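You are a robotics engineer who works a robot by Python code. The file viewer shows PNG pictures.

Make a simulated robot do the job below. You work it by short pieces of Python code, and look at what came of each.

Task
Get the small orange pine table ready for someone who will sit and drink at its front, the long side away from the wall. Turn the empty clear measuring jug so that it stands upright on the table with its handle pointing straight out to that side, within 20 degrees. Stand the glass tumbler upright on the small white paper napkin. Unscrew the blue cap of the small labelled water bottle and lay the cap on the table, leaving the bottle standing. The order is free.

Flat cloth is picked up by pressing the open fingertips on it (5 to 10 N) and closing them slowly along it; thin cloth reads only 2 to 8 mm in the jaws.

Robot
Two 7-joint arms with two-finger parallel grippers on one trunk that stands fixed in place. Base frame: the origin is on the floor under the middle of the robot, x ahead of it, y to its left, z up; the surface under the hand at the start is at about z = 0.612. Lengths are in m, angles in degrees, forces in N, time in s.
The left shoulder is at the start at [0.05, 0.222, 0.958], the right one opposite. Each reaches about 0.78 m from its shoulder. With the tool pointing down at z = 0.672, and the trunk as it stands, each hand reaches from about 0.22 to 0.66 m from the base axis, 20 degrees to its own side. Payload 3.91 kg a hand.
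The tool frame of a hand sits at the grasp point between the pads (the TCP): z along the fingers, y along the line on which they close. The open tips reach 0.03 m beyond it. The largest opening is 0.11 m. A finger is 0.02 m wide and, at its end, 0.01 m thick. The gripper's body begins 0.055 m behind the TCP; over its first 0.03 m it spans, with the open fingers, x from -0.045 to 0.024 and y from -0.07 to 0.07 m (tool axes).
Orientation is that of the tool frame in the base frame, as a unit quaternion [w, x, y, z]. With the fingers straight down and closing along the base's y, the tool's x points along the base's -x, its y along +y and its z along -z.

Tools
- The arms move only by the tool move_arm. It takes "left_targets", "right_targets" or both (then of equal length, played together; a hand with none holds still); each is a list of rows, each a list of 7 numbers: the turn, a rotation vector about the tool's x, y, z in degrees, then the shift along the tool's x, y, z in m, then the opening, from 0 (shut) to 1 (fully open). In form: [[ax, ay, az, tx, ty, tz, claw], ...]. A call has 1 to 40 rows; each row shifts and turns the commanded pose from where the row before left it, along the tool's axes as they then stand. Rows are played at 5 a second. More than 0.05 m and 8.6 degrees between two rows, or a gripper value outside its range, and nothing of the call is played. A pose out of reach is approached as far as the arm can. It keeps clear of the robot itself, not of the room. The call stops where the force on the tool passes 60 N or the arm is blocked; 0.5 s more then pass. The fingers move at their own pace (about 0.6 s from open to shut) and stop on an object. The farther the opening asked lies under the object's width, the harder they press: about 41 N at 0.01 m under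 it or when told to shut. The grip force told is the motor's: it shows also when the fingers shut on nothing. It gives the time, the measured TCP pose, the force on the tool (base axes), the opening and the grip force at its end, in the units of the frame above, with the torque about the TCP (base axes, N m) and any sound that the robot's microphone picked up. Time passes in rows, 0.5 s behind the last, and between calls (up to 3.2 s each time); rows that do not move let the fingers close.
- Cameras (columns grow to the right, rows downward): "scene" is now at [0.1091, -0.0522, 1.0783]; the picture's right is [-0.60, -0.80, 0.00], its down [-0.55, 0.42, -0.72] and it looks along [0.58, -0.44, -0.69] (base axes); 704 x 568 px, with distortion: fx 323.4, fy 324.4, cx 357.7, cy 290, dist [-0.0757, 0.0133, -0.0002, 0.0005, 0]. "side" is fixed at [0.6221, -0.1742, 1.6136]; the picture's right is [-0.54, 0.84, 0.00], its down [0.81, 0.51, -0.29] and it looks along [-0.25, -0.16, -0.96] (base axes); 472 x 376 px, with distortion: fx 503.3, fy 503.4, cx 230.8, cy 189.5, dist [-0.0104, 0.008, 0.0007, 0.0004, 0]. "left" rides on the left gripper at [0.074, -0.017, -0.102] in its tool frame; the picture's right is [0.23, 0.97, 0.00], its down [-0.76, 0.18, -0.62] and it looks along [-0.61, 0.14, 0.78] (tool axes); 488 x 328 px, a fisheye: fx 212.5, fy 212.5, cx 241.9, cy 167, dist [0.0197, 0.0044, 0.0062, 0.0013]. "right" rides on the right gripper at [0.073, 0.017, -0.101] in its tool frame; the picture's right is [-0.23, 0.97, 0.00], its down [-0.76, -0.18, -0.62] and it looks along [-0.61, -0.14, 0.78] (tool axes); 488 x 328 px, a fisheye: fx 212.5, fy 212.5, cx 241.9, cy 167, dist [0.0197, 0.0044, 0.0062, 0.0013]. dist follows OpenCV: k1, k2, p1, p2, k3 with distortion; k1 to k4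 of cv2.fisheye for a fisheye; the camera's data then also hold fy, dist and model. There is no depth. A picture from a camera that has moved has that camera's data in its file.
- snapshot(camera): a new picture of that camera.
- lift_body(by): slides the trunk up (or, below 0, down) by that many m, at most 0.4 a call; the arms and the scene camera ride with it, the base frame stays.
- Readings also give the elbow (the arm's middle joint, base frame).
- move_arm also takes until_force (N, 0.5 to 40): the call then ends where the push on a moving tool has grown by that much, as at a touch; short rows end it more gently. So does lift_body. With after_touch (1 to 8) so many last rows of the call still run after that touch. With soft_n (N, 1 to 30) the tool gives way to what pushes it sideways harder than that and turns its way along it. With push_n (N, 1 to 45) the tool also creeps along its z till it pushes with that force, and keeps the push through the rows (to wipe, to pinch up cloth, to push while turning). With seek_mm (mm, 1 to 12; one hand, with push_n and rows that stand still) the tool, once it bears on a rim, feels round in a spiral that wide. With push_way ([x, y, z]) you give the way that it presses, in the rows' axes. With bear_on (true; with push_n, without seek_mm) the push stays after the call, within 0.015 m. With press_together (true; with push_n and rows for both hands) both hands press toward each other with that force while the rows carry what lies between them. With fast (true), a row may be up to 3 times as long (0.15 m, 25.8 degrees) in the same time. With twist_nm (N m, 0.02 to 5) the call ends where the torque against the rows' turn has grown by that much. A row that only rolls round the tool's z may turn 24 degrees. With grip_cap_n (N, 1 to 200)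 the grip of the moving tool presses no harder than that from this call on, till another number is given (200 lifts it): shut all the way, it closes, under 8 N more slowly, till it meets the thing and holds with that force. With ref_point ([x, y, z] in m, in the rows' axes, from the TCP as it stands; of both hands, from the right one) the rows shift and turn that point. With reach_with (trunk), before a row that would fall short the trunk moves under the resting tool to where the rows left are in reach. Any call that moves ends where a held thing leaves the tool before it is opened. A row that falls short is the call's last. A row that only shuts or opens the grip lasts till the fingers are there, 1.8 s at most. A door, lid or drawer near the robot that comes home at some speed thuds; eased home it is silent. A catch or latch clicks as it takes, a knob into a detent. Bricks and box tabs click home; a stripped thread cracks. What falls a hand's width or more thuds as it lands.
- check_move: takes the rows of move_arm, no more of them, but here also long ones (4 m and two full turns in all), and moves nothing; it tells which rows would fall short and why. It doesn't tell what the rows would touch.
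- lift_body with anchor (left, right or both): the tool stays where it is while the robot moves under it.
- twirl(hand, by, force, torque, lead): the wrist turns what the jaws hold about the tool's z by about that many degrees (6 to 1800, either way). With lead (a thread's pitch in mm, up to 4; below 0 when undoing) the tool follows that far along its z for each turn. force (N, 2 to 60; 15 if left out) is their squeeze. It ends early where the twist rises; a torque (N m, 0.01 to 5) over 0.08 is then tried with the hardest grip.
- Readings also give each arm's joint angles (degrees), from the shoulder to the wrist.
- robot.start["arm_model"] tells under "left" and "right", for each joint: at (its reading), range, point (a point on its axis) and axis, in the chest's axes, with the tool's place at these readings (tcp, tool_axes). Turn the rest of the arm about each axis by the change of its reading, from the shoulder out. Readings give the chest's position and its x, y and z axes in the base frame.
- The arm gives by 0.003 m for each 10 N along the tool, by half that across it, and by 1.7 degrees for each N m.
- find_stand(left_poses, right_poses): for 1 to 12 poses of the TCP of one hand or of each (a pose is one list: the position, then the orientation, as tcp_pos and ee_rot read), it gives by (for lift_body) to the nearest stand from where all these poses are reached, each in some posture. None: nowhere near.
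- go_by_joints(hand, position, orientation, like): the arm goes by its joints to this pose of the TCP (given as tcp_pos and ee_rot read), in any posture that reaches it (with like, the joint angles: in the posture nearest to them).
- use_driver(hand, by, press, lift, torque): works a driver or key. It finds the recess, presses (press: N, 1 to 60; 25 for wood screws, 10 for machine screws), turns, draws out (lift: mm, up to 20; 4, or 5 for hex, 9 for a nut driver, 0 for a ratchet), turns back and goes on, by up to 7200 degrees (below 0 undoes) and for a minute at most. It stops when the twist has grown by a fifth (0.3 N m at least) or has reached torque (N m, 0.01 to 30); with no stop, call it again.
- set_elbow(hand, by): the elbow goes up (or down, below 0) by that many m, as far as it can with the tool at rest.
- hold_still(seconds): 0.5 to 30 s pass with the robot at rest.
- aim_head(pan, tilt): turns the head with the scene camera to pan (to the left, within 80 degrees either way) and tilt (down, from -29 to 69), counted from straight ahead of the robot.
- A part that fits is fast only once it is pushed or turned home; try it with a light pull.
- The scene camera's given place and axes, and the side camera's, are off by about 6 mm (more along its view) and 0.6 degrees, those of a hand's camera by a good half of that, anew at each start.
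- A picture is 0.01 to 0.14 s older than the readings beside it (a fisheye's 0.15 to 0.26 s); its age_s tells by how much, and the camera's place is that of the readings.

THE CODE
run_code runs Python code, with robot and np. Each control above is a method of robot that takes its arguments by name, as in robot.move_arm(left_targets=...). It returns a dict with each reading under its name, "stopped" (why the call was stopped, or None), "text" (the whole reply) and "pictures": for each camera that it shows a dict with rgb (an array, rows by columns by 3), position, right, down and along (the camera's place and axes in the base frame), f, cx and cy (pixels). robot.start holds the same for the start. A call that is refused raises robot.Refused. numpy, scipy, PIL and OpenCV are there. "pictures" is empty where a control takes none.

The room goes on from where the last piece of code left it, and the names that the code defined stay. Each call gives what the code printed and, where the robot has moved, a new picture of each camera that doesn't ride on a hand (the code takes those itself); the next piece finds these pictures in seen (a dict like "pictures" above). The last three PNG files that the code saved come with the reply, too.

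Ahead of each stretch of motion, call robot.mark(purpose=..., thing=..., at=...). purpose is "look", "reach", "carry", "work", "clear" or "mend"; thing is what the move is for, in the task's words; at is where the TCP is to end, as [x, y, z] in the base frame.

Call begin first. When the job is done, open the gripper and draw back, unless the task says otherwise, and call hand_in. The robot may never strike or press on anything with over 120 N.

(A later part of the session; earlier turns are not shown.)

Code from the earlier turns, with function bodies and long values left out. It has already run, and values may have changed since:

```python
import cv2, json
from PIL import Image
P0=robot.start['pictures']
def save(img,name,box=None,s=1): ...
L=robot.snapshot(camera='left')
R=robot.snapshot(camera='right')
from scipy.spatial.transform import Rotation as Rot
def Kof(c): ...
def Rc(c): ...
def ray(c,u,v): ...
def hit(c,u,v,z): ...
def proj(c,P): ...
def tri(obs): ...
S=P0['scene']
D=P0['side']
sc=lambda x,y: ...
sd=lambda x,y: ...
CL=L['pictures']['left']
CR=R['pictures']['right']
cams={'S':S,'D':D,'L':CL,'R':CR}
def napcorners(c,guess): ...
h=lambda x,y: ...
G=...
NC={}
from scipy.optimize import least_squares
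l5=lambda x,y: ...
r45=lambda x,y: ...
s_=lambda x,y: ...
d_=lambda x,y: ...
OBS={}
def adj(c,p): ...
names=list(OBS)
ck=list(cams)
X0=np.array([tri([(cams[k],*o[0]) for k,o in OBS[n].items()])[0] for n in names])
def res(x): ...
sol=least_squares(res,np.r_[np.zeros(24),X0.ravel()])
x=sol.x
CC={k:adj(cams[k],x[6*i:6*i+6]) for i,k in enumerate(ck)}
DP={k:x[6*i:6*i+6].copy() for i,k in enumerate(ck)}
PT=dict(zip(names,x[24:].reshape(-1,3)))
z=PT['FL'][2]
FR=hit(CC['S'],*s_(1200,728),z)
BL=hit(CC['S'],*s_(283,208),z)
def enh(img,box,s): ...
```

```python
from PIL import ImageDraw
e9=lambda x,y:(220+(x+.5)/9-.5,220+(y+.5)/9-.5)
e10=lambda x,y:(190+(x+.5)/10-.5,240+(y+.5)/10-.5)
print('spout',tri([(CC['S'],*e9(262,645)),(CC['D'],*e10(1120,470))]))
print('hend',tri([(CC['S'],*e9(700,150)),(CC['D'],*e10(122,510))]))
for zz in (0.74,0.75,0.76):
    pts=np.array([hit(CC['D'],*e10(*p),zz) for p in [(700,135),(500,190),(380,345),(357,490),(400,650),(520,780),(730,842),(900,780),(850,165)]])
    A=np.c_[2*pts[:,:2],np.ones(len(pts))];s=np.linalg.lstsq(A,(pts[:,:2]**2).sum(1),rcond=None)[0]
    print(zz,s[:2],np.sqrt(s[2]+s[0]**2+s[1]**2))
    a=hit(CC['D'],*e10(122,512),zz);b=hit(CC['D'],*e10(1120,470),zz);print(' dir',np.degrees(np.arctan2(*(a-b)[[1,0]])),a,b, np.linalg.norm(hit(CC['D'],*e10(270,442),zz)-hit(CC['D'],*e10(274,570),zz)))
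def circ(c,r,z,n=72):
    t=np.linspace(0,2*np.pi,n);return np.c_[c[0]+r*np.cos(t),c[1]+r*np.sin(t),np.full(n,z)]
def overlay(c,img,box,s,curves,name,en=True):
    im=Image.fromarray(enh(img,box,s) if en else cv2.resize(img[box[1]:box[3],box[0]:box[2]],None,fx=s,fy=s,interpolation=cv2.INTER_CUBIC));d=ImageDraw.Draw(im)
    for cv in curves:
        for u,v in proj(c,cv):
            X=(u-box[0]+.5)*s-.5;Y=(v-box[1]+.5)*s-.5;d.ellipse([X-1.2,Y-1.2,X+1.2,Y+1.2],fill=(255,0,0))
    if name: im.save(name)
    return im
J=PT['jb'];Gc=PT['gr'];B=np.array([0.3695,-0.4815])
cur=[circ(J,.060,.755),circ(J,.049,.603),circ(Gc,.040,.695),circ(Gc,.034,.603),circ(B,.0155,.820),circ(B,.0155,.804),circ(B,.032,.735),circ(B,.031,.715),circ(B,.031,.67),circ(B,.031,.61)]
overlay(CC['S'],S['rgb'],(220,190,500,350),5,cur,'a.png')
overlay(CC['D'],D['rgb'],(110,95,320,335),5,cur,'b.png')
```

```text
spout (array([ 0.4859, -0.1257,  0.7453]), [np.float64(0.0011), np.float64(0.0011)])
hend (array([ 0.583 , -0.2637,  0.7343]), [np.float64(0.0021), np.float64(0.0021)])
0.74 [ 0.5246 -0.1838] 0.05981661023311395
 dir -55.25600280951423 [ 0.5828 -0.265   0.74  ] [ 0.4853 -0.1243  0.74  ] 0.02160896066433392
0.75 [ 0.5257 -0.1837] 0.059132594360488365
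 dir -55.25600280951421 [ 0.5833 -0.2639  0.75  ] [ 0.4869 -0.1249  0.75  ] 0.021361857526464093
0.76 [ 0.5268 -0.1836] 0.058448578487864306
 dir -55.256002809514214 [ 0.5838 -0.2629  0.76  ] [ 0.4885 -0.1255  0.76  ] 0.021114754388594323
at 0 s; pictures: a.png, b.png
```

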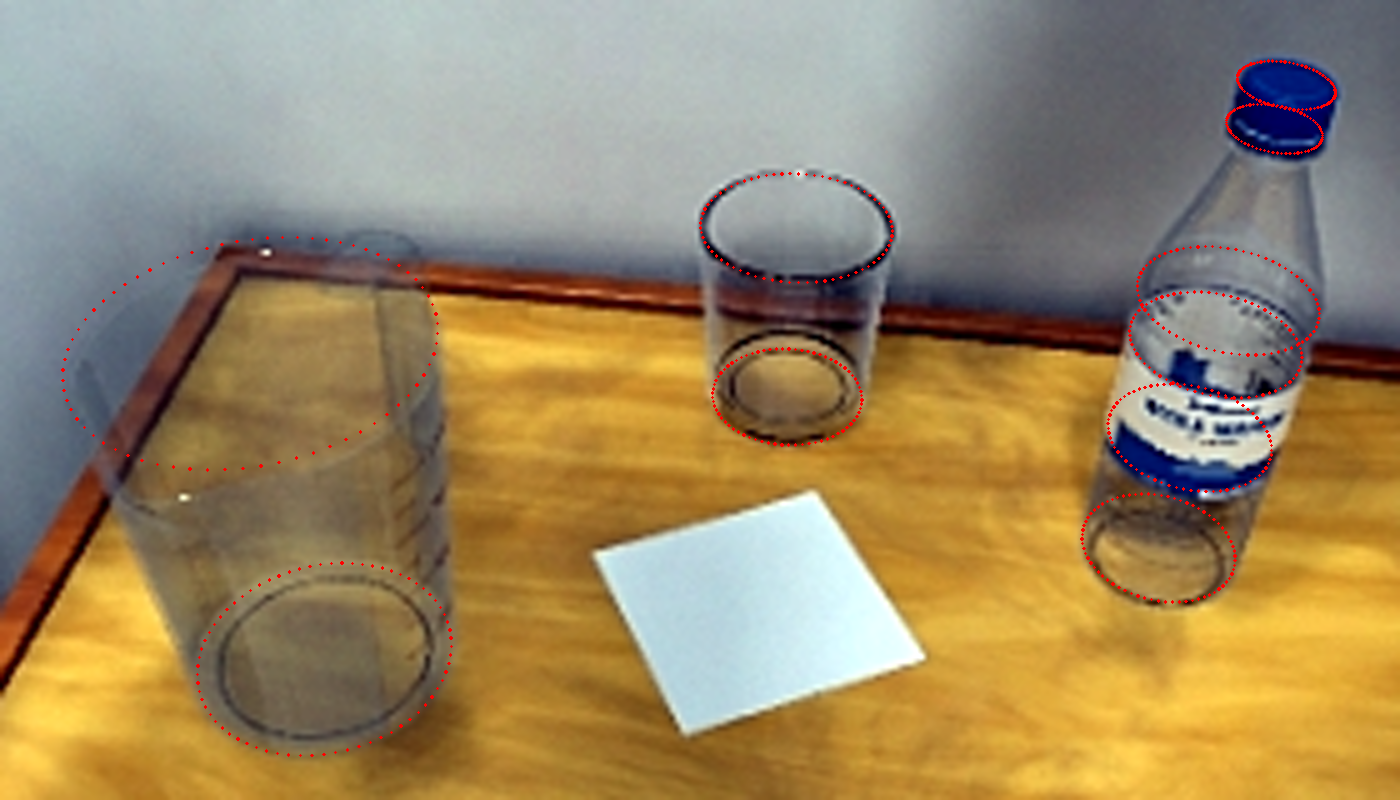

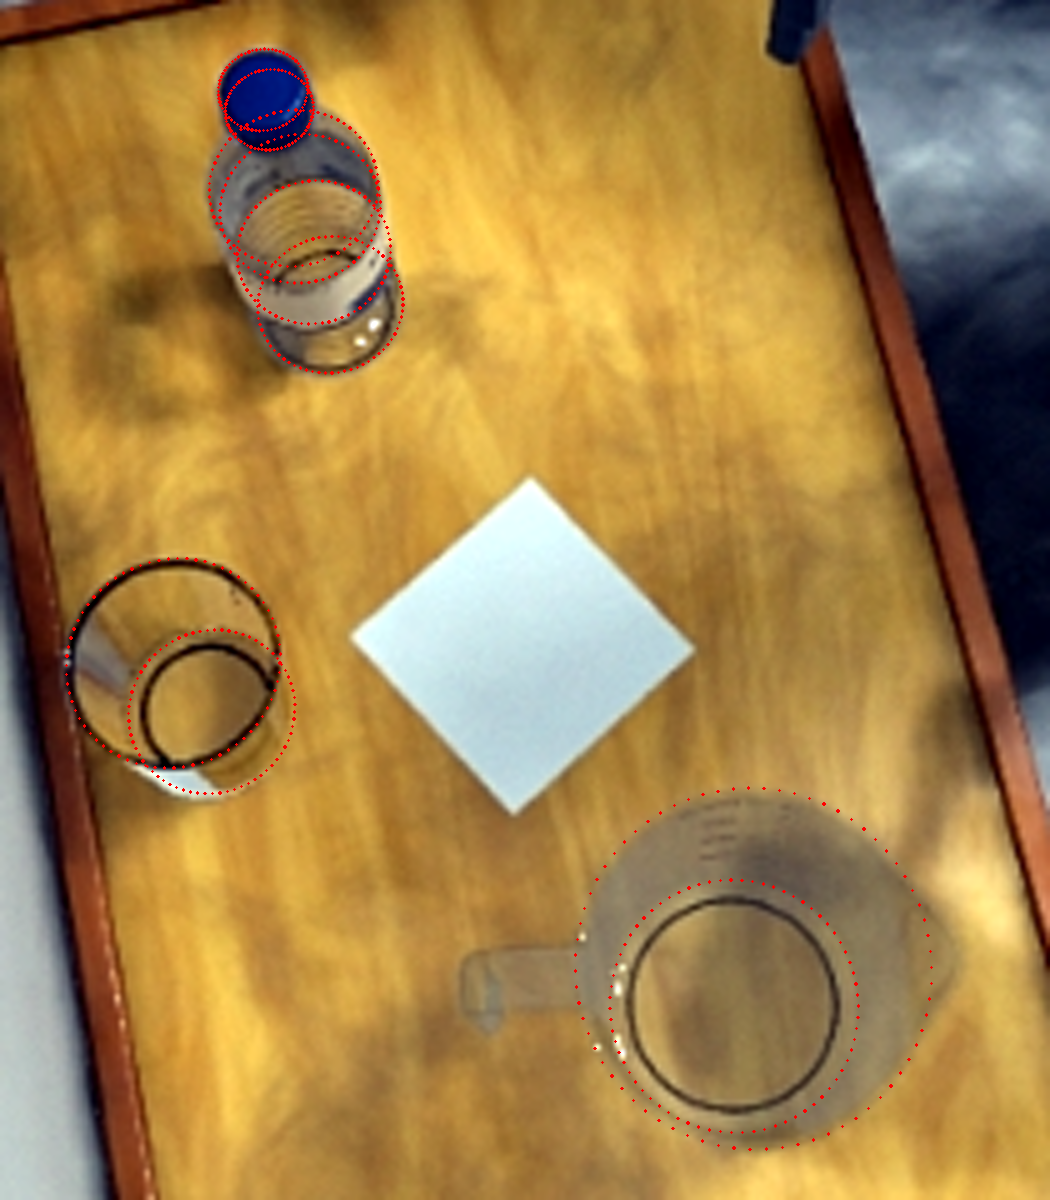

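```python
from scipy.spatial.transform import Slerp
from scipy.interpolate import CubicSpline, PchipInterpolator
def q2R(q): return Rot.from_quat([q[1],q[2],q[3],q[0]]).as_matrix()
def R2q(R): q=Rot.from_matrix(R).as_quat(); return [float(q[3]),float(q[0]),float(q[1]),float(q[2])]
def Rz(a): return Rot.from_euler('z',a,degrees=True).as_matrix()
def az(a): return np.array([np.cos(np.radians(a)),np.sin(np.radians(a)),0.])
def down(yaw):  # tool y along azimuth yaw
    y=az(yaw);z=np.array([0,0,-1.]);return np.c_[np.cross(y,z),y,z]
def rotl(R,axis,a): return R@Rot.from_euler(axis,a,degrees=True).as_matrix()
def side(a,pitch=0): # fingers toward azimuth a, camera up, pitched down
    z=az(a)*np.cos(np.radians(pitch))+np.array([0,0,-np.sin(np.radians(pitch))]);y=az(a-90);return np.c_[np.cross(y,z),y,z]
def pose(r,h): return np.array(r[h+'_tcp_pos'],float),q2R(r[h+'_ee_rot'])
def torows(start,poses):
    p,Rm=start;rows=[]
    for p2,R2,c in poses:
        rows.append([*map(float,np.degrees(Rot.from_matrix(Rm.T@R2).as_rotvec())),*map(float,Rm.T@(p2-p)),float(np.clip(c,0,1))]);p,Rm=p2,R2
    return rows
def path(start,c0,wps,vmax=.04,wmax=8.0,ease=True,n=None):
    """smooth path through waypoints (p,R,claw) -> list of poses"""
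    P=[start[0]]+[np.array(w[0],float) for w in wps];Rs=[start[1]]+[w[1] for w in wps];C=[c0]+[w[2] for w in wps]
    d=[max(np.linalg.norm(P[i+1]-P[i])/vmax,np.degrees(Rot.from_matrix(Rs[i].T@Rs[i+1]).magnitude())/wmax,1e-3) for i in range(len(wps))]
    t=np.r_[0,np.cumsum(d)];fp=PchipInterpolator(t,np.array(P));fr=Slerp(t,Rot.from_matrix(np.array(Rs)))
    tt=np.linspace(0,t[-1],600);pp=fp(tt);rr=fr(tt)
    ds=np.maximum(np.linalg.norm(np.diff(pp,axis=0),axis=1)/vmax,np.degrees((rr[:-1].inv()*rr[1:]).magnitude())/wmax)+1e-9
    s=np.r_[0,np.cumsum(ds)]
    N=n or int(np.ceil(s[-1]+(1.0 if ease else 0)))
    w=np.ones(N)
    if ease and N>2: w[0]=w[-1]=.5
    u=np.cumsum(w)/w.sum()*s[-1];tu=np.clip(np.interp(u,s,tt),0,t[-1])
    return [(fp(x),fr(x).as_matrix(),float(np.interp(x,t,C))) for x in tu]
CMD={h:pose(robot.start,h) for h in('left','right')};CLAW={'left':1.,'right':1.}
AM=robot.start['arm_model']
def fk(h,q,chest=np.array([-0.0009,0.0003,0.9581])):
    m=AM[h];T=np.eye(4);pts=[]
    for i in range(7):
        pts.append((T@np.r_[m['point'][i],1])[:3]+chest)
        a=np.array(m['axis'][i]);a/=np.linalg.norm(a);Rm=Rot.from_rotvec(a*np.radians(q[i]-m['at'][i])).as_matrix();p=np.array(m['point'][i])
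        M=np.eye(4);M[:3,:3]=Rm;M[:3,3]=p-Rm@p;T=T@M
    return (T@np.r_[m['tcp'],1])[:3]+chest,T[:3,:3]@np.array(m['tool_axes']).T,np.array(pts)
print(fk('right',AM['right']['at']))
G0=PT['gr'][:2];N0=np.mean([PT['nap%d'%i] for i in range(4)],0)[:2];J0=np.array([0.5255,-0.1835]);print(G0,N0)
Rg=down(45)
pl=path(CMD['right'],1,[([0.47,-0.385,0.88],down(58),1),([*G0,0.77],Rg,1),([*G0,0.675],Rg,1)])
rows=torows(CMD['right'],pl);print(len(rows))
r=robot.check_move(right_targets=rows);print(r)
```

```text
(array([ 0.3079, -0.3719,  0.9766]), array([[-1.    , -0.0003,  0.    ],
       [-0.0003,  1.    ,  0.    ],
       [ 0.    ,  0.    , -1.    ]]), array([[ 0.0491, -0.1575,  0.9581],
       [ 0.0491, -0.2219,  0.9581],
       [ 0.0476, -0.3046,  0.9917],
       [ 0.0618, -0.4944,  1.0787],
       [ 0.1446, -0.4662,  1.1138],
       [ 0.308 , -0.3719,  1.1666],
       [ 0.308 , -0.3719,  1.1116]]))
[ 0.5403 -0.4249] [ 0.4484 -0.3335]
12
{'stopped': None, 'text': 'right hand would fall short: row 11, 12 (row 11: joint 1, 2 at its end (1 is at the shoulder); short by 0.02 m and 0.0 degrees; another posture of the arm reaches the last pose; with reach_with the robot looks for a place from which the rows are in reach)', 'right hand would fall short': 'row 11, 12 (row 11: joint 1, 2 at its end (1 is at the shoulder); short by 0.02 m and 0.0 degrees; another posture of the arm reaches the last pose; with reach_with the robot looks for a place from which the rows are in reach)', 'pictures': {}}
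at 0 s; pictures: scene, side
```

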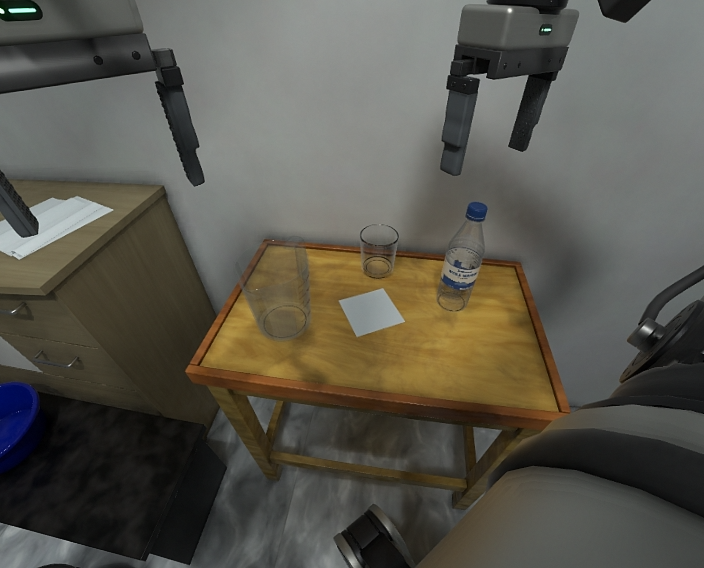

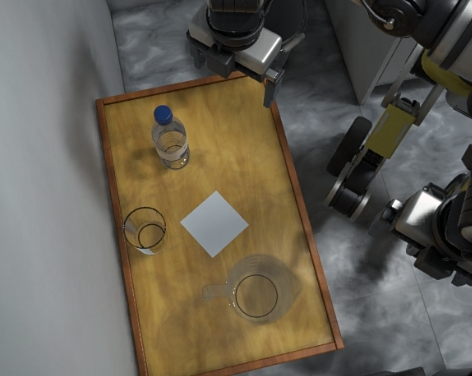

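```python
CH=np.array([-0.0009,0.0003,0.9581])
def fkj(h,q,chest=None):
    chest=CH if chest is None else chest
    m=AM[h];T=np.eye(4);pts=[];ax=[]
    for i in range(7):
        a=np.array(m['axis'][i]);a/=np.linalg.norm(a);p=np.array(m['point'][i])
        pts.append(T[:3,:3]@p+T[:3,3]+chest);ax.append(T[:3,:3]@a)
        Rm=Rot.from_rotvec(a*np.radians(q[i]-m['at'][i])).as_matrix()
        M=np.eye(4);M[:3,:3]=Rm;M[:3,3]=p-Rm@p;T=T@M
    P=T[:3,:3]@np.array(m['tcp'])+T[:3,3]+chest;pts=np.array(pts);ax=np.array(ax)
    Jm=np.r_[np.cross(ax,P-pts).T,ax.T]
    return P,T[:3,:3]@np.array(m['tool_axes']).T,pts,Jm
RNG=np.array(AM['right']['range'])
def ik(h,q,p,Rm,it=40,chest=None,lam=.02):
    q=np.array(q,float)
    for _ in range(it):
        P,Rr,pts,Jm=fkj(h,q,chest)
        e=np.r_[p-P,.3*Rot.from_matrix(Rm@Rr.T).as_rotvec()];Jm=Jm.copy();Jm[3:]*=.3
        if np.linalg.norm(e)<2e-4:break
        free=np.ones(7,bool)
        for k in range(3):
            Jf=Jm*free;dq=np.degrees(Jf.T@np.linalg.solve(Jf@Jf.T+lam**2*np.eye(6),e))
            bad=((q<=RNG[:,0]+1e-6)&(dq<0))|((q>=RNG[:,1]-1e-6)&(dq>0))
            if not bad.any():break
            free&=~bad
        dq*=min(1,10/np.abs(dq).max());q=np.clip(q+dq,RNG[:,0],RNG[:,1])
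    return q,np.linalg.norm(e)
def sim(h,q,pl,every=1,chest=None,show=True):
    out=[]
    for i,(p,Rm,c) in enumerate(pl):
        q,e=ik(h,q,p,Rm,chest=chest);out.append(q)
        if show and (i%every==0 or i==len(pl)-1):print(i,np.round(p,3),np.round(q),round(e,3),'elbow',fkj(h,q,chest)[2][3].round(3))
    return out
qR=np.array(AM['right']['at']);qL=np.array(AM['left']['at'])
sim('right',qR,pl)
def sols(h,p,Rm,n=60,chest=None):
    rng=np.random.default_rng(0);o=[]
    for _ in range(n):
        q,e=ik(h,rng.uniform(RNG[:,0],RNG[:,1]),np.array(p),Rm,it=80,chest=chest)
        if e<1e-3:o.append(q)
    o.sort(key=lambda q:fkj(h,q,chest)[2][3][2]);return o
for q in sols('right',[*G0,.675],Rg)[::2]:print(q.round(),fkj('right',q)[2][3].round(3))
```

```text
0 [ 0.326 -0.372  0.971] [  -2.  115.   25.  108.  -58.  102. -149.] 0.0 elbow [ 0.071 -0.488  1.091]
1 [ 0.362 -0.373  0.956] [ -10.  120.   26.  103.  -58.   95. -147.] 0.0 elbow [ 0.094 -0.476  1.108]
2 [ 0.396 -0.375  0.937] [ -18.  124.   26.   98.  -57.   90. -144.] 0.0 elbow [ 0.121 -0.463  1.118]
3 [ 0.428 -0.379  0.916] [ -26.  128.   27.   92.  -56.   85. -140.] 0.0 elbow [ 0.149 -0.451  1.122]
4 [ 0.458 -0.383  0.892] [ -34.  132.   27.   86.  -55.   80. -137.] 0.0 elbow [ 0.177 -0.439  1.118]
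5 [ 0.485 -0.39   0.865] [ -41.  134.   28.   79.  -53.   77. -135.] 0.0 elbow [ 0.204 -0.428  1.108]
6 [ 0.51  -0.403  0.838] [ -49.  137.   29.   71.  -52.   75. -136.] 0.0 elbow [ 0.228 -0.419  1.092]
7 [ 0.53  -0.417  0.808] [ -56.  139.   30.   63.  -50.   73. -137.] 0.0 elbow [ 0.25  -0.411  1.071]
8 [ 0.54  -0.425  0.772] [ -63.  140.   30.   58.  -48.   70. -136.] 0.0 elbow [ 0.265 -0.406  1.049]
9 [ 0.54  -0.425  0.733] [ -66.  143.   23.   58.  -41.   63. -139.] 0.0 elbow [ 0.278 -0.395  1.04 ]
10 [ 0.54  -0.425  0.694] [ -66.  147.   12.   61.  -30.   54. -143.] 0.012 elbow [ 0.287 -0.381  1.043]
11 [ 0.54  -0.425  0.675] [ -66.  147.   10.   64.  -29.   49. -142.] 0.021 elbow [ 0.287 -0.381  1.042]
[  51.   20.   10.   54.    5. -108.   25.] [ 0.277 -0.327  0.797]
[  53.   14.   22.   54.  -10. -107.   18.] [ 0.289 -0.299  0.799]
[  53.   36.  -26.   54.   43. -101.   41.] [ 0.256 -0.392  0.827]
[ 57.  41. -39.  54.  54. -96.  45.] [ 0.253 -0.408  0.845]
[ 60.  44. -48.  54.  61. -93.  47.] [ 0.252 -0.417  0.858]
[ 70.  48. -71.  54.  77. -86.  50.] [ 0.253 -0.429  0.892]
[  83.   49.  -99.   54.  -86.   76. -130.] [ 0.259 -0.432  0.931]
[  90.   47. -113.   54.  104.  -72.   50.] [ 0.265 -0.428  0.951]
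[  97.   44. -129.   54.  115.  -66.   48.] [ 0.272 -0.419  0.972]
[ 100.   42. -138.   54.  -56.   63. -134.] [ 0.278 -0.411  0.985]
[ 101.   41. -141.   54.  -54.   62. -135.] [ 0.28  -0.408  0.988]
[ 103.    9.  147.   54. -143.  -57.    6.] [ 0.338 -0.277  1.008]
at 0 s; pictures: none, as the robot has not moved
```

```python
nW=az(-45)
def handpts(h,P,Rm,op=.11):
    s=-1 if h=='left' else 1
    loc=[[x,sy*(op/2+.01),.03] for x in(-.01,.01) for sy in(-1,1)]+[[x,y,z] for x in(-.045,.024) for y in(-.075,.075) for z in(-.055,-.085)]+[[x,y,-.13] for x in(-.045,.04) for y in(-.075,.075)]+[[.074+dx,s*.017+dy,-.102+dz] for dx in(-.02,.02) for dy in(-.025,.025) for dz in(-.03,.015)]
    return P+np.array(loc)@Rm.T
def jointpath(h,qa,qb,n=12):
    for s in np.linspace(0,1,n):
        q=qa+(qb-qa)*s;P,Rm,pts,_=fkj(h,q);hp=handpts(h,P,Rm)
        db=np.min(np.linalg.norm(np.c_[hp[:,:2]-B,np.maximum(hp[:,2]-.82,0)],axis=1))
        print(round(s,2),P.round(3),'z',Rm[:,2].round(2),'wall',(hp@nW).max().round(3),'minz',hp[:,2].min().round(3),'bottle',db.round(3),'elb',pts[3].round(2))
for like in ([75,47,-80,54,-100,88,-130],[95,45,-115,54,-75,85,-130]):
    q,e=ik('right',like,np.array([*G0,.78]),Rg);print(q.round(),e)
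    jointpath('right',qR,q)
```

```text
[  84.   50.  -77.   58.  -98.   96. -128.] 3.56211049235536e-05
0.0 [ 0.308 -0.372  0.977] z [ 0.  0. -1.] wall 0.566 minz 0.947 bottle 0.144 elb [ 0.06 -0.49  1.08]
0.09 [ 0.319 -0.408  0.964] z [ 0.05  0.09 -0.99] wall 0.598 minz 0.927 bottle 0.12 elb [ 0.05 -0.51  1.05]
0.18 [ 0.331 -0.439  0.943] z [ 0.09  0.17 -0.98] wall 0.625 minz 0.901 bottle 0.095 elb [ 0.05 -0.51  1.02]
0.27 [ 0.345 -0.462  0.916] z [ 0.11  0.24 -0.97] wall 0.648 minz 0.87 bottle 0.072 elb [ 0.06 -0.52  0.99]
0.36 [ 0.362 -0.475  0.884] z [ 0.12  0.29 -0.95] wall 0.668 minz 0.835 bottle 0.053 elb [ 0.07 -0.52  0.96]
0.45 [ 0.383 -0.48   0.852] z [ 0.11  0.33 -0.94] wall 0.684 minz 0.802 bottle 0.043 elb [ 0.09 -0.52  0.94]
0.55 [ 0.407 -0.476  0.822] z [ 0.09  0.34 -0.93] wall 0.696 minz 0.772 bottle 0.026 elb [ 0.11 -0.51  0.92]
0.64 [ 0.432 -0.466  0.797] z [ 0.07  0.34 -0.94] wall 0.707 minz 0.748 bottle 0.02 elb [ 0.14 -0.5   0.91]
0.73 [ 0.459 -0.453  0.779] z [ 0.03  0.3  -0.95] wall 0.715 minz 0.732 bottle 0.031 elb [ 0.17 -0.49  0.91]
0.82 [ 0.487 -0.44   0.768] z [ 0.01  0.23 -0.97] wall 0.721 minz 0.726 bottle 0.048 elb [ 0.2  -0.48  0.91]
0.91 [ 0.514 -0.43   0.768] z [-0.01  0.13 -0.99] wall 0.725 minz 0.732 bottle 0.075 elb [ 0.23 -0.46  0.92]
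1.0 [ 0.54  -0.425  0.78 ] z [ 0. -0. -1.] wall 0.727 minz 0.75 bottle 0.104 elb [ 0.25 -0.44  0.94]
[ 103.   49. -113.   58.  -76.   84. -129.] 1.4364170891675275e-05
0.0 [ 0.308 -0.372  0.977] z [ 0.  0. -1.] wall 0.566 minz 0.947 bottle 0.144 elb [ 0.06 -0.49  1.08]
0.09 [ 0.317 -0.405  0.957] z [ 0.03  0.13 -0.99] wall 0.6 minz 0.918 bottle 0.113 elb [ 0.05 -0.51  1.05]
0.18 [ 0.329 -0.43   0.929] z [ 0.06  0.25 -0.97] wall 0.627 minz 0.883 bottle 0.08 elb [ 0.05 -0.51  1.02]
0.27 [ 0.345 -0.445  0.895] z [ 0.07  0.35 -0.93] wall 0.648 minz 0.844 bottle 0.048 elb [ 0.06 -0.52  0.99]
0.36 [ 0.364 -0.448  0.859] z [ 0.07  0.43 -0.9 ] wall 0.664 minz 0.804 bottle 0.028 elb [ 0.07 -0.52  0.96]
0.45 [ 0.388 -0.442  0.824] z [ 0.06  0.48 -0.88] wall 0.676 minz 0.768 bottle 0.008 elb [ 0.09 -0.52  0.94]
0.55 [ 0.413 -0.429  0.793] z [ 0.03  0.49 -0.87] wall 0.685 minz 0.738 bottle 0.022 elb [ 0.12 -0.51  0.93]
0.64 [ 0.438 -0.414  0.769] z [-0.01  0.47 -0.88] wall 0.692 minz 0.716 bottle 0.005 elb [ 0.15 -0.5   0.92]
0.73 [ 0.464 -0.402  0.753] z [-0.04  0.42 -0.91] wall 0.699 minz 0.704 bottle 0.031 elb [ 0.18 -0.49  0.93]
0.82 [ 0.489 -0.398  0.747] z [-0.05  0.32 -0.95] wall 0.707 minz 0.703 bottle 0.059 elb [ 0.21 -0.47  0.94]
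0.91 [ 0.515 -0.405  0.755] z [-0.04  0.18 -0.98] wall 0.717 minz 0.717 bottle 0.084 elb [ 0.24 -0.45  0.97]
1.0 [ 0.54  -0.425  0.78 ] z [ 0. -0. -1.] wall 0.727 minz 0.75 bottle 0.104 elb [ 0.25 -0.44  1.  ]
at 0 s; pictures: none, as the robot has not moved
```

```python
def evalpath(h,qa,qb):
    m=9;w=0;Ps=[]
    for s in np.linspace(0,1,21):
        q=qa+(qb-qa)*s;P,Rm,pts,_=fkj(h,q);hp=handpts(h,P,Rm);Ps.append(P)
        m=min(m,np.min(np.linalg.norm(np.c_[hp[:,:2]-B,np.maximum(hp[:,2]-.82,0)],axis=1)));w=max(w,(hp@nW).max())
    Ps=np.array(Ps);return m,w,np.linalg.norm(np.diff(Ps,axis=0),axis=1).sum(),Ps[:,2].min()
for tgt in ([.52,-.40,.88],[.52,-.40,.91],[.50,-.37,.90],[.50,-.35,.88],[.53,-.41,.86]):
  for like in ([70,47,-60,54,-110,100,-130],[85,47,-80,54,-100,88,-130],[105,45,-115,54,-75,85,-130]):
    q,e=ik('right',like,np.array(tgt),down(50));print(tgt,q.round(),round(e,3),np.round(evalpath('right',qR,q),3))
```

```text
[0.52, -0.4, 0.88] [  86.   49.  -57.   65. -106.  115. -128.] 0.0 [0.021 0.709 0.358 0.85 ]
[0.52, -0.4, 0.88] [  96.   52.  -77.   65.  -94.  108. -127.] 0.0 [0.006 0.706 0.35  0.843]
[0.52, -0.4, 0.88] [ 116.   50. -114.   65.  -74.   95. -128.] 0.0 [0.018 0.702 0.365 0.824]
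[0.52, -0.4, 0.91] [  94.   49.  -66.   62. -101.  115. -129.] 0.0 [0.016 0.711 0.357 0.863]
[0.52, -0.4, 0.91] [ 100.   50.  -77.   62.  -94.  111. -128.] 0.0 [0.007 0.71  0.354 0.859]
[0.52, -0.4, 0.91] [ 119.   49. -113.   62.  -73.   98. -129.] 0.0 [0.017 0.703 0.371 0.838]
[0.5, -0.37, 0.9] [  91.   52.  -65.   74.  -97.  115. -119.] 0.0 [0.011 0.68  0.327 0.866]
[0.5, -0.37, 0.9] [  97.   53.  -76.   74.  -91.  111. -119.] 0.0 [0.002 0.678 0.324 0.863]
[0.5, -0.37, 0.9] [ 120.   52. -113.   74.  -73.   97. -121.] 0.0 [0.032 0.668 0.335 0.847]
[0.5, -0.35, 0.88] [  85.   50.  -60.   77.  -99.  115. -116.] 0.0 [0.005 0.67  0.334 0.855]
[0.5, -0.35, 0.88] [  95.   53.  -76.   77.  -91.  108. -115.] 0.0 [0.013 0.667 0.326 0.852]
[0.5, -0.35, 0.88] [ 118.   52. -113.   77.  -73.   94. -117.] 0.0 [0.039 0.655 0.334 0.839]
[0.53, -0.41, 0.86] [  84.   48.  -57.   61. -108.  112. -132.] 0.0 [0.031 0.721 0.374 0.835]
[0.53, -0.41, 0.86] [  94.   51.  -78.   61.  -95.  105. -130.] 0.0 [0.011 0.718 0.365 0.827]
[0.53, -0.41, 0.86] [ 113.   49. -114.   61.  -74.   92. -131.] 0.0 [0.013 0.716 0.382 0.806]
at 0 s; pictures: none, as the robot has not moved
```

```python
for uv in [(118,45),(123,88),(120,65)]:
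    p=hit(CC['D'],*uv,0.0);print('wall',p,p@nW)
res_=[]
for tgt in ([.50,-.37,.95],[.50,-.35,.93],[.48,-.33,.93],[.50,-.33,.92],[.47,-.33,.95],[.52,-.36,.94],[.50,-.30,.90]):
  for like in ([100,47,-80,64,-100,108,-130],[115,47,-100,64,-80,100,-130],[125,45,-120,64,-70,95,-130]):
    q,e=ik('right',like,np.array(tgt),down(55));print(tgt,q.round(),round(e,3),np.round(evalpath('right',qR,q),3))
```

```text
wall [-0.03   -1.0922  0.    ] 0.7511009100370312
wall [ 0.1031 -0.9727  0.    ] 0.7606839693417418
wall [ 0.0335 -1.0368  0.    ] 0.756777901691848
[0.5, -0.37, 0.95] [ 106.   50.  -79.   68.  -89.  115. -126.] 0.0 [0.017 0.689 0.335 0.884]
[0.5, -0.37, 0.95] [ 118.   50. -100.   68.  -78.  107. -127.] 0.0 [0.018 0.684 0.339 0.874]
[0.5, -0.37, 0.95] [ 128.   47. -119.   68.  -67.  100. -129.] 0.0 [0.035 0.677 0.358 0.863]
[0.5, -0.35, 0.93] [ 101.   50.  -75.   72.  -90.  114. -121.] 0.0 [0.014 0.678 0.331 0.877]
[0.5, -0.35, 0.93] [ 116.   50. -100.   72.  -77.  104. -123.] 0.0 [0.026 0.671 0.333 0.868]
[0.5, -0.35, 0.93] [ 127.   48. -119.   72.  -67.   97. -125.] 0.0 [0.041 0.662 0.35  0.858]
[0.48, -0.33, 0.93] [ 100.   52.  -74.   80.  -87.  115. -115.] 0.0 [0.029 0.656 0.308 0.884]
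[0.48, -0.33, 0.93] [ 117.   52. -100.   80.  -76.  104. -117.] 0.0 [0.041 0.65  0.308 0.876]
[0.48, -0.33, 0.93] [ 129.   50. -119.   80.  -67.   96. -119.] 0.0 [0.052 0.643 0.324 0.869]
[0.5, -0.33, 0.92] [  99.   49.  -75.   75.  -89.  113. -118.] 0.0 [0.016 0.668 0.334 0.873]
[0.5, -0.33, 0.92] [ 115.   49. -100.   75.  -77.  103. -119.] 0.0 [0.033 0.661 0.333 0.864]
[0.5, -0.33, 0.92] [ 126.   47. -119.   75.  -67.   95. -122.] 0.0 [0.046 0.652 0.349 0.856]
[0.47, -0.33, 0.95] [ 106.   53.  -79.   81.  -83.  115. -114.] 0.0 [0.039 0.651 0.298 0.894]
[0.47, -0.33, 0.95] [ 119.   53.  -99.   81.  -75.  107. -116.] 0.0 [0.045 0.647 0.3   0.888]
[0.47, -0.33, 0.95] [ 132.   50. -118.   81.  -66.   99. -119.] 0.0 [0.056 0.641 0.316 0.88 ]
[0.52, -0.36, 0.94] [ 103.   46.  -76.   63.  -92.  114. -127.] 0.0 [0.012 0.698 0.364 0.873]
[0.52, -0.36, 0.94] [ 116.   46. -100.   63.  -78.  105. -128.] 0.0 [0.016 0.691 0.366 0.861]
[0.52, -0.36, 0.94] [ 125.   44. -119.   63.  -67.   98. -130.] 0.0 [0.032 0.683 0.385 0.85 ]
[0.5, -0.3, 0.9] [  97.   48.  -75.   79.  -89.  110. -112.] 0.0 [0.026 0.655 0.341 0.862]
[0.5, -0.3, 0.9] [ 113.   48. -100.   79.  -76.  100. -114.] 0.0 [0.042 0.648 0.337 0.856]
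[0.5, -0.3, 0.9] [ 124.   45. -119.   79.  -66.   91. -117.] 0.0 [0.052 0.64  0.351 0.85 ]
at 0 s; pictures: none, as the robot has not moved
```

```python
from scipy.optimize import minimize
def cost(q,verbose=False):
    m,w,Ln,mz=evalpath('right',qR,q);P,Rm,pts,_=fkj('right',q)
    rem=np.linalg.norm(P-np.r_[G0,.76]);oe=Rot.from_matrix(Rm@Rg.T).magnitude();sink=P[2]-mz
    c=Ln+rem+.12*oe+20*max(0,.065-m)+20*max(0,sink-.035)+20*max(0,w-.70)+.01*max(0,q[1]-58)+.01*max(0,abs(q[5])-105)+.01*max(0,-120-q[2])
    if verbose:print(q.round(1),P.round(3),'z',Rm[:,2].round(2),'y',Rm[:,1].round(2),'clear',round(m,3),'wall',round(w,3),'len',round(Ln+rem,3),'oe',round(np.degrees(oe)),'sink',round(sink,3))
    return c
best=[]
for q0 in ([113,48,-100,79,-76,100,-114],[124,45,-119,79,-66,91,-117]):
    s=minimize(cost,q0,method='Nelder-Mead',options=dict(maxfev=700,initial_simplex=np.r_[[q0],np.array(q0)+8*np.eye(7)]));cost(s.x,True);best.append(s.x)
```

```text
[ 126.6   57.9 -116.5   94.4  -69.3   93.4 -109.4] [ 0.443 -0.32   0.891] z [-0.01  0.03 -1.  ] y [0.61 0.79 0.02] clear 0.065 wall 0.617 len 0.467 oe 7 sink 0.027
[ 126.9   58.5 -115.8   87.2  -62.2   99.1 -116. ] [ 0.437 -0.335  0.91 ] z [-0.1   0.14 -0.99] y [0.61 0.79 0.05] clear 0.065 wall 0.63 len 0.466 oe 13 sink 0.035
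at 0 s; pictures: none, as the robot has not moved
```

```python
T1=(np.array([.445,-.32,.89]),down(52))
q1,e=ik('right',best[0],*T1);print(q1.round(1),e);cost(q1,True)
jointpath('right',qR,q1,8)
pl=path(T1,1,[([*G0,.77],Rg,1),([*G0,.675],Rg,1)]);o=sim('right',q1,pl,3)
pl=path(pl[-1][:2],1,[([*G0,.70],Rg,1),([*N0,.70],Rg,1),([*N0,.675],Rg,1),([*N0,.78],Rg,1)]);o=sim('right',o[-1],pl,3)
def jugpose(a,z=.737,r=.056): return np.r_[J0,z]+r*az(a),rotl(down(a),'x',0)
pl=path(pl[-1][:2],1,[(jugpose(35,.81)[0],down(35),.3),(*jugpose(35),.3)]);o=sim('right',o[-1],pl,3)
pl=[(*jugpose(a),0) for a in np.linspace(35,-135,22)];o=sim('right',o[-1],pl,3)
qJ=o[-1]
Bg=np.r_[B,.695]
for a in(-39,-20,-60):
    print('az',a)
    for q in sols('right',Bg,side(a),30)[::2]:print(q.round(),fkj('right',q)[2][3].round(3))
```

```text
[ 126.8   57.3 -116.9   94.8  -70.7   93.4 -108.5] 0.00015404385220113616
[ 126.8   57.3 -116.9   94.8  -70.7   93.4 -108.5] [ 0.445 -0.32   0.89 ] z [ 0.  0. -1.] y [0.62 0.79 0.  ] clear 0.064 wall 0.617 len 0.469 oe 7 sink 0.028
0.0 [ 0.308 -0.372  0.977] z [ 0.  0. -1.] wall 0.566 minz 0.947 bottle 0.144 elb [ 0.06 -0.49  1.08]
0.14 [ 0.307 -0.403  0.949] z [ 0.03  0.16 -0.99] wall 0.591 minz 0.909 bottle 0.112 elb [ 0.04 -0.51  1.04]
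0.29 [ 0.32  -0.408  0.914] z [ 0.05  0.3  -0.95] wall 0.607 minz 0.866 bottle 0.08 elb [ 0.05 -0.52  0.99]
0.43 [ 0.345 -0.39   0.885] z [ 0.03  0.39 -0.92] wall 0.615 minz 0.832 bottle 0.064 elb [ 0.07 -0.52  0.96]
0.57 [ 0.375 -0.357  0.867] z [-0.01  0.42 -0.91] wall 0.617 minz 0.814 bottle 0.065 elb [ 0.11 -0.51  0.95]
0.71 [ 0.403 -0.325  0.862] z [-0.05  0.36 -0.93] wall 0.611 minz 0.813 bottle 0.092 elb [ 0.15 -0.5   0.97]
0.86 [ 0.426 -0.309  0.869] z [-0.05  0.21 -0.98] wall 0.603 minz 0.828 bottle 0.124 elb [ 0.19 -0.48  1.  ]
1.0 [ 0.445 -0.32   0.89 ] z [ 0.  0. -1.] wall 0.595 minz 0.86 bottle 0.12 elb [ 0.2  -0.46  1.06]
0 [ 0.457 -0.333  0.884] [ 125.   57. -117.   91.  -71.   93. -111.] 0.0 elbow [ 0.199 -0.461  1.054]
3 [ 0.52  -0.402  0.83 ] [ 114.   52. -119.   68.  -73.   87. -126.] 0.0 elbow [ 0.234 -0.444  1.031]
6 [ 0.54  -0.425  0.73 ] [ 100.   48. -120.   57.  -71.   75. -130.] 0.0 elbow [ 0.26  -0.431  0.987]
8 [ 0.54  -0.425  0.675] [  93.   46. -120.   54.  -71.   69. -131.] 0.0 elbow [ 0.268 -0.424  0.961]
0 [ 0.54  -0.425  0.693] [  96.   47. -120.   56.  -71.   71. -131.] 0.0 elbow [ 0.265 -0.427  0.97 ]
3 [ 0.47  -0.355  0.7  ] [ 105.   57. -125.   89.  -81.   68. -107.] 0.0 elbow [ 0.223 -0.462  0.994]
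6 [ 0.448 -0.334  0.727] [ 110.   59. -125.   97.  -82.   72. -101.] 0.0 elbow [ 0.209 -0.469  1.005]
8 [ 0.448 -0.334  0.78 ] [ 116.   60. -123.   98.  -78.   79. -102.] 0.0 elbow [ 0.2   -0.471  1.021]
0 [ 0.459 -0.318  0.784] [ 116.   57. -122.   96.  -77.   79. -100.] 0.0 elbow [ 0.213 -0.462  1.026]
3 [ 0.52  -0.227  0.803] [ 111.   37. -118.   81.  -71.   79.  -93.] 0.0 elbow [ 0.284 -0.386  1.04 ]
6 [ 0.571 -0.151  0.793] [ 105.   19. -116.   60.  -67.   80.  -89.] 0.0 elbow [ 0.329 -0.302  1.025]
8 [ 0.571 -0.151  0.737] [ 100.   19. -117.   60.  -69.   74.  -89.] 0.0 elbow [ 0.334 -0.3    0.998]
0 [ 0.571 -0.151  0.737] [ 100.   19. -117.   60.  -69.   74.  -89.] 0.0 elbow [ 0.334 -0.3    0.998]
3 [ 0.581 -0.173  0.737] [ 100.   19. -119.   57.  -67.   74.  -69.] 0.0 elbow [ 0.333 -0.304  0.998]
6 [ 0.58  -0.197  0.737] [ 101.   22. -122.   58.  -66.   73.  -47.] 0.0 elbow [ 0.328 -0.317  1.002]
9 [ 0.57  -0.218  0.737] [ 104.   25. -125.   62.  -65.   71.  -23.] 0.0 elbow [ 0.32  -0.335  1.012]
12 [ 0.552 -0.233  0.737] [ 107.   29. -129.   70.  -64.   68.    2.] 0.0 elbow [ 0.308 -0.354  1.024]
15 [ 0.529 -0.239  0.737] [ 111.   32. -133.   78.  -64.   65.   29.] 0.0 elbow [ 0.296 -0.368  1.039]
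18 [ 0.506 -0.236  0.737] [ 115.   33. -137.   85.  -63.   62.   57.] 0.0 elbow [ 0.287 -0.374  1.055]
21 [ 0.486 -0.223  0.737] [ 119.   32. -141.   91.  -62.   58.   85.] 0.0 elbow [ 0.283 -0.369  1.071]
az -39
[-12. -11.  39. 116.   7. -10. 172.] [ 0.003 -0.176  0.667]
[ -14.   -9.   37.  116.   -7.  -10. -172.] [-0.005 -0.186  0.667]
[-15.  -8.  36. 116. 164.  10.  18.] [-0.01  -0.193  0.667]
[ -11.  -13.   40.  116. -164.   10.  -18.] [ 0.008 -0.17   0.667]
[ -11.  -13.   40.  116. -164.   10.  -19.] [ 0.009 -0.169  0.667]
[-31.  33.   9. 116. 118.  46.  97.] [-0.063 -0.387  0.736]
[-31.  60. -10. 116. -54. -70. -66.] [-0.011 -0.479  0.819]
[ 68. -22. 128. 116.  52. -76.  62.] [ 0.305 -0.126  0.839]
[  73.  -18.  134.  116. -132.   81. -122.] [ 0.32  -0.145  0.859]
[163. 106. 147. 116. 133.  82. 124.] [ 0.039 -0.505  0.866]
[  72.   78. -133.  116.  -35.  -96.  -41.] [ 0.12  -0.509  0.921]
[  83.   74. -146.  116.  -32.  -98.  -37.] [ 0.137 -0.506  0.93 ]
az -20
[  11.  -20.   73.  113. -112.   55.  -81.] [ 0.111 -0.139  0.678]
[ -29.   14.   31.  113. -125.    3.  -30.] [-0.074 -0.302  0.698]
[-29.  15.  30. 113.  38.  -2. 168.] [-0.076 -0.307  0.701]
[-30.  15.  30. 113.  34.  -2. 172.] [-0.076 -0.308  0.702]
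[ -30.   15.   30.  113. -164.    2.   11.] [-0.078 -0.311  0.703]
[-31.  16.  29. 113. 164.   2.  43.] [-0.079 -0.315  0.706]
[-33.  20.  27. 113. 113.   5.  97.] [-0.084 -0.332  0.715]
[  37.  -22.   98.  113. -122.   77.  -93.] [ 0.216 -0.131  0.728]
[-37.  29.  22. 113. 102.  14. 115.] [-0.09  -0.371  0.741]
[  72.   -4.  135.  113.   31. -105.   58.] [ 0.328 -0.217  0.852]
[153.  93. 147. 113. 120.  73. 145.] [ 0.052 -0.518  0.927]
az -60
[  0. -23.  40. 112.  96.  17.  65.] [ 0.066 -0.118  0.679]
[  0. -23.  40. 112.  97.  17.  65.] [ 0.066 -0.118  0.679]
[-16.  42. -12. 112. -55. -83. -85.] [ 0.008 -0.419  0.738]
[  44.   70.  -94.  112.  -23. -110.  -52.] [ 0.131 -0.495  0.871]
[ 82. -22. 141. 112.  67. -62.  38.] [ 0.324 -0.122  0.902]
[  85.  -18.  145.  112. -115.   66. -144.] [ 0.333 -0.139  0.915]
[  83.   61. -142.  112.   -3. -114.  -33.] [ 0.199 -0.477  0.923]
at 0 s; pictures: none, as the robot has not moved
```

```python
def rep(r,h):
    p,Rm=pose(r,h)
    print(h,'stop:',r['stopped'],'p',p,'y-az',round(np.degrees(np.arctan2(Rm[1,1],Rm[0,1])),1),'z',Rm[:,2].round(3),'F',r[h+'_contact_force'],'T',r[h+'_ft_torque'],'open',r[h+'_opening'],'grip',r[h+'_finger_force'],'\n  q',r[h+'_joint angles'],'elb',r[h+'_elbow'],'chest',r['chest position'],'t',r['time_s'])
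robot.mark(purpose='reach',thing='glass tumbler',at=[float(G0[0]),float(G0[1]),.675])
try:
    r=robot.go_by_joints(hand='right',position=[float(v) for v in T1[0]],orientation=R2q(T1[1]),like=[float(v) for v in q1])
    print(r['text']);CMD['right']=T1
    R1=robot.snapshot(camera='right')['pictures']['right'];save(R1['rgb'],'a.png',None,2.5)
except robot.Refused as e: print('refused',e)
```

```text
time_s: 4.5
left_tcp_pos: [0.403, -0.0331, 0.9925]
left_ee_rot: [0.0, -0.001, 1.0, 0.0]
left_contact_force: [-0.5, -0.2, 0.5]
left_ft_torque: [0.0, 0.05, 0.0]
left_opening: 0.1099
left_finger_force: 0.0
left_joint angles: [108.1, 2.1, -68.6, 74.1, 102.9, -115.4, 78.4]
left_elbow: [0.3301, 0.2156, 1.0575]
right_tcp_pos: [0.4449, -0.32, 0.8896]
right_ee_rot: [0.001, 0.324, 0.946, 0.0]
right_contact_force: [0.7, -0.5, 0.5]
right_ft_torque: [0.04, 0.01, 0.01]
right_opening: 0.11
right_finger_force: 0.1
right_joint angles: [124.4, 58.1, -112.9, 95.0, -72.0, 95.3, -108.0]
right_elbow: [0.198, -0.4646, 1.0472]
trunk travel left (down, up): [-0.2, 0.282]
chest position: [-0.0003, -0.0004, 0.9555]
chest axes: [[1.0, 0.0, 0.0], [0.0, 1.0, 0.0], [0.0, 0.0, 1.0]]
head pan, tilt: [-37.1, 43.7]
at 4 s; pictures: scene, side, a.png
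```

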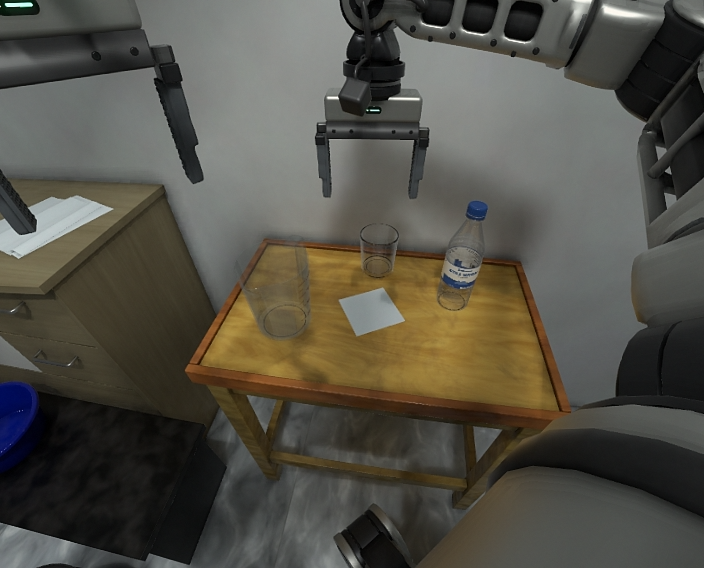

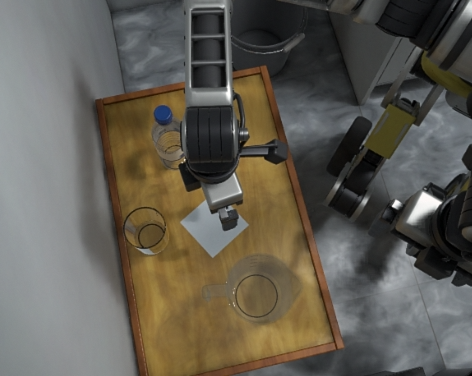

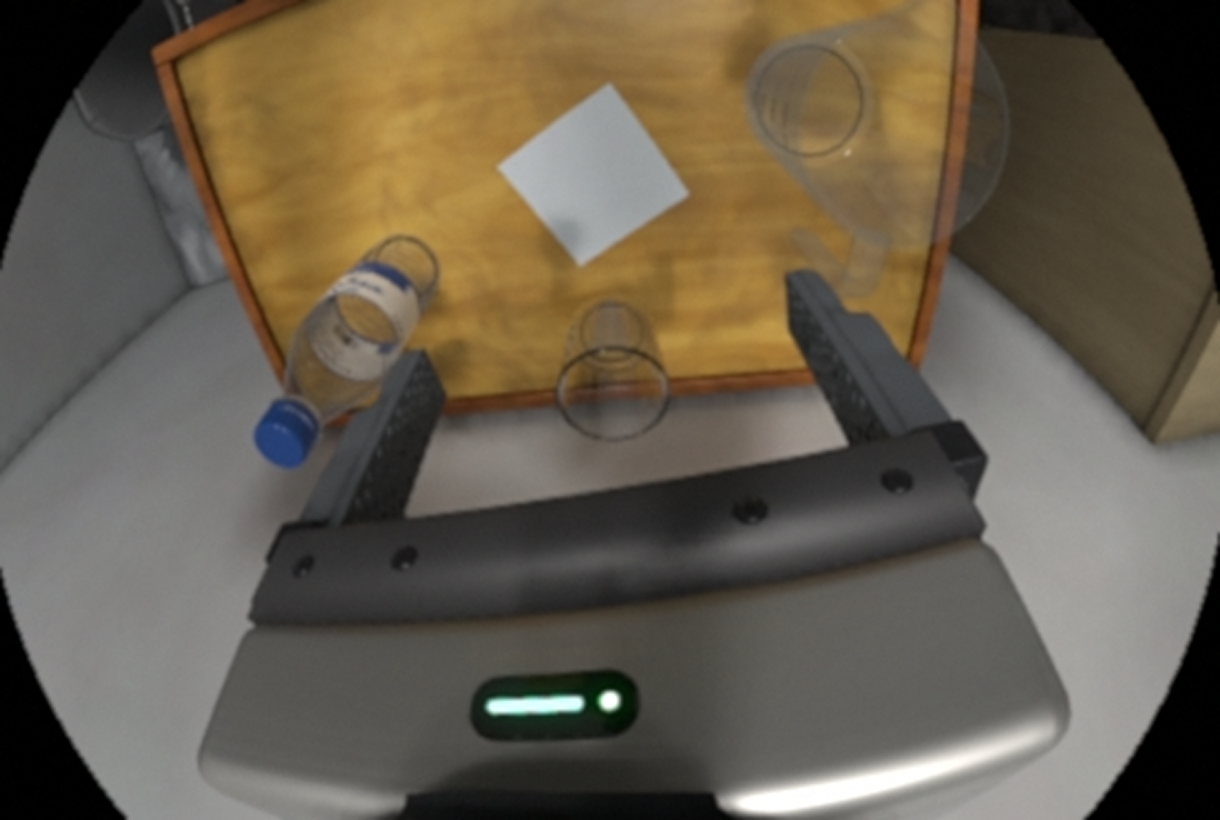

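```python
cams['R1']=R1
h=lambda x,y:((x+.5)/2.5-.5,(y+.5)/2.5-.5)
nc=napcorners(R1,[h(690,193),h(581,267),h(497,167),h(610,82)])
for i in range(4):OBS['nap%d'%i]['R1']=(tuple(nc[i]),.3)
OBS['gr']['R1']=(h(613,392),.6);OBS['jb']['R1']=(h(810,100),.6);OBS['cap']['R1']=(h(283,441),1.);OBS['bb']['R1']=(h(403,273),.8)
def adjl(c,p):
    c2=dict(c);M=Rc(c).T;M2=M@Rot.from_rotvec(p[3:]).as_matrix()
    c2['position']=c['position']+M@p[:3];c2['right'],c2['down'],c2['along']=M2.T
    return c2
def bundle():
    global CAL,PT,CC
    names=list(OBS);ck='SDLR'
    X0=np.array([tri([(cams[k],*o[0]) for k,o in OBS[n].items()])[0] for n in names])
    ex=[k for k in cams if k[0] in 'LR' or len(k)>1]
    n0=24+6*len(ex)
    def mk(x):
        cs={k:adjl(cams[k],x[6*ck.index(k[0]):][:6]) for k in cams}
        for i,k in enumerate(ex):cs[k]=adjl(cs[k],x[24+6*i:][:6])
        return cs
    def res(x):
        cs=mk(x);X=x[n0:].reshape(-1,3);r=[]
        for i,k in enumerate(ck):
            f=1 if k in'SD' else .55
            r+=list(x[6*i:6*i+3]/(np.array([.0035,.0035,.006])*f))+list(x[6*i+3:6*i+6]/np.radians(.4*f))
        for i in range(len(ex)): r+=list(x[24+6*i:][:3]/.0005)+list(x[24+6*i:][3:6]/np.radians(.08))
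        for j,n in enumerate(names):
            for k,(uv,s) in OBS[n].items(): r+=list((proj(cs[k],X[j])[0]-uv)/s)
        r+=list((X[1:4,2]-X[0,2])/.0003)
        return np.array(r)
    sol=least_squares(res,np.r_[np.zeros(n0),X0.ravel()]);x=sol.x;print('cost',sol.cost)
    CAL={k:x[6*i:6*i+6] for i,k in enumerate(ck)};CC=mk(x);PT=dict(zip(names,x[n0:].reshape(-1,3)))
    cov=np.linalg.inv(sol.jac.T@sol.jac);sd_=np.sqrt(np.diag(cov))[n0:].reshape(-1,3)
    for k in ck:print(k,CAL[k][:3],np.degrees(CAL[k][3:]))
    for n,s in zip(names,sd_):print(n,PT[n],s)
bundle()
J=PT['jb'];Gc=PT['gr'];B=PT['cap'][:2]
cur=[circ(J,.058,.746),circ(J,.049,.603),circ(Gc,.040,Gc[2]),circ(B,.0155,PT['cap'][2]),circ(B,.031,.715),circ(B,.031,.67)]
overlay(CC['R1'],R1['rgb'],(90,0,420,200),4,cur,'a.png',False)
```

```text
cost 16.440299488141964
S [-0.0021 -0.001   0.0027] [ 0.0334 -0.3638 -0.3555]
D [-0.0008  0.0015  0.0003] [-0.0946 -0.2024  0.0835]
L [ 0.0001 -0.0013  0.0003] [ 0.0785 -0.0957  0.2264]
R [ 0.0005  0.0004 -0.0028] [ 0.0326  0.1948 -0.0221]
nap0 [ 0.509  -0.2961  0.6054] [0.0016 0.0014 0.0032]
nap1 [ 0.4829 -0.394   0.6053] [0.0015 0.0015 0.0033]
nap2 [ 0.3853 -0.3681  0.6054] [0.0014 0.0014 0.0032]
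nap3 [ 0.4111 -0.2702  0.6054] [0.0014 0.0014 0.0032]
cap [ 0.3691 -0.4799  0.8201] [0.0014 0.0017 0.0025]
bb [ 0.3697 -0.4824  0.6043] [0.0017 0.0023 0.0041]
gr [ 0.5387 -0.4232  0.6962] [0.0017 0.0016 0.0031]
jb [ 0.5248 -0.1823  0.6029] [0.0018 0.0016 0.0036]
FL [0.519  0.0089 0.6129] [0.0022 0.0023 0.0041]
BR [ 0.3537 -0.7047  0.6107] [0.002  0.0036 0.0048]
at 4 s; pictures: a.png
```

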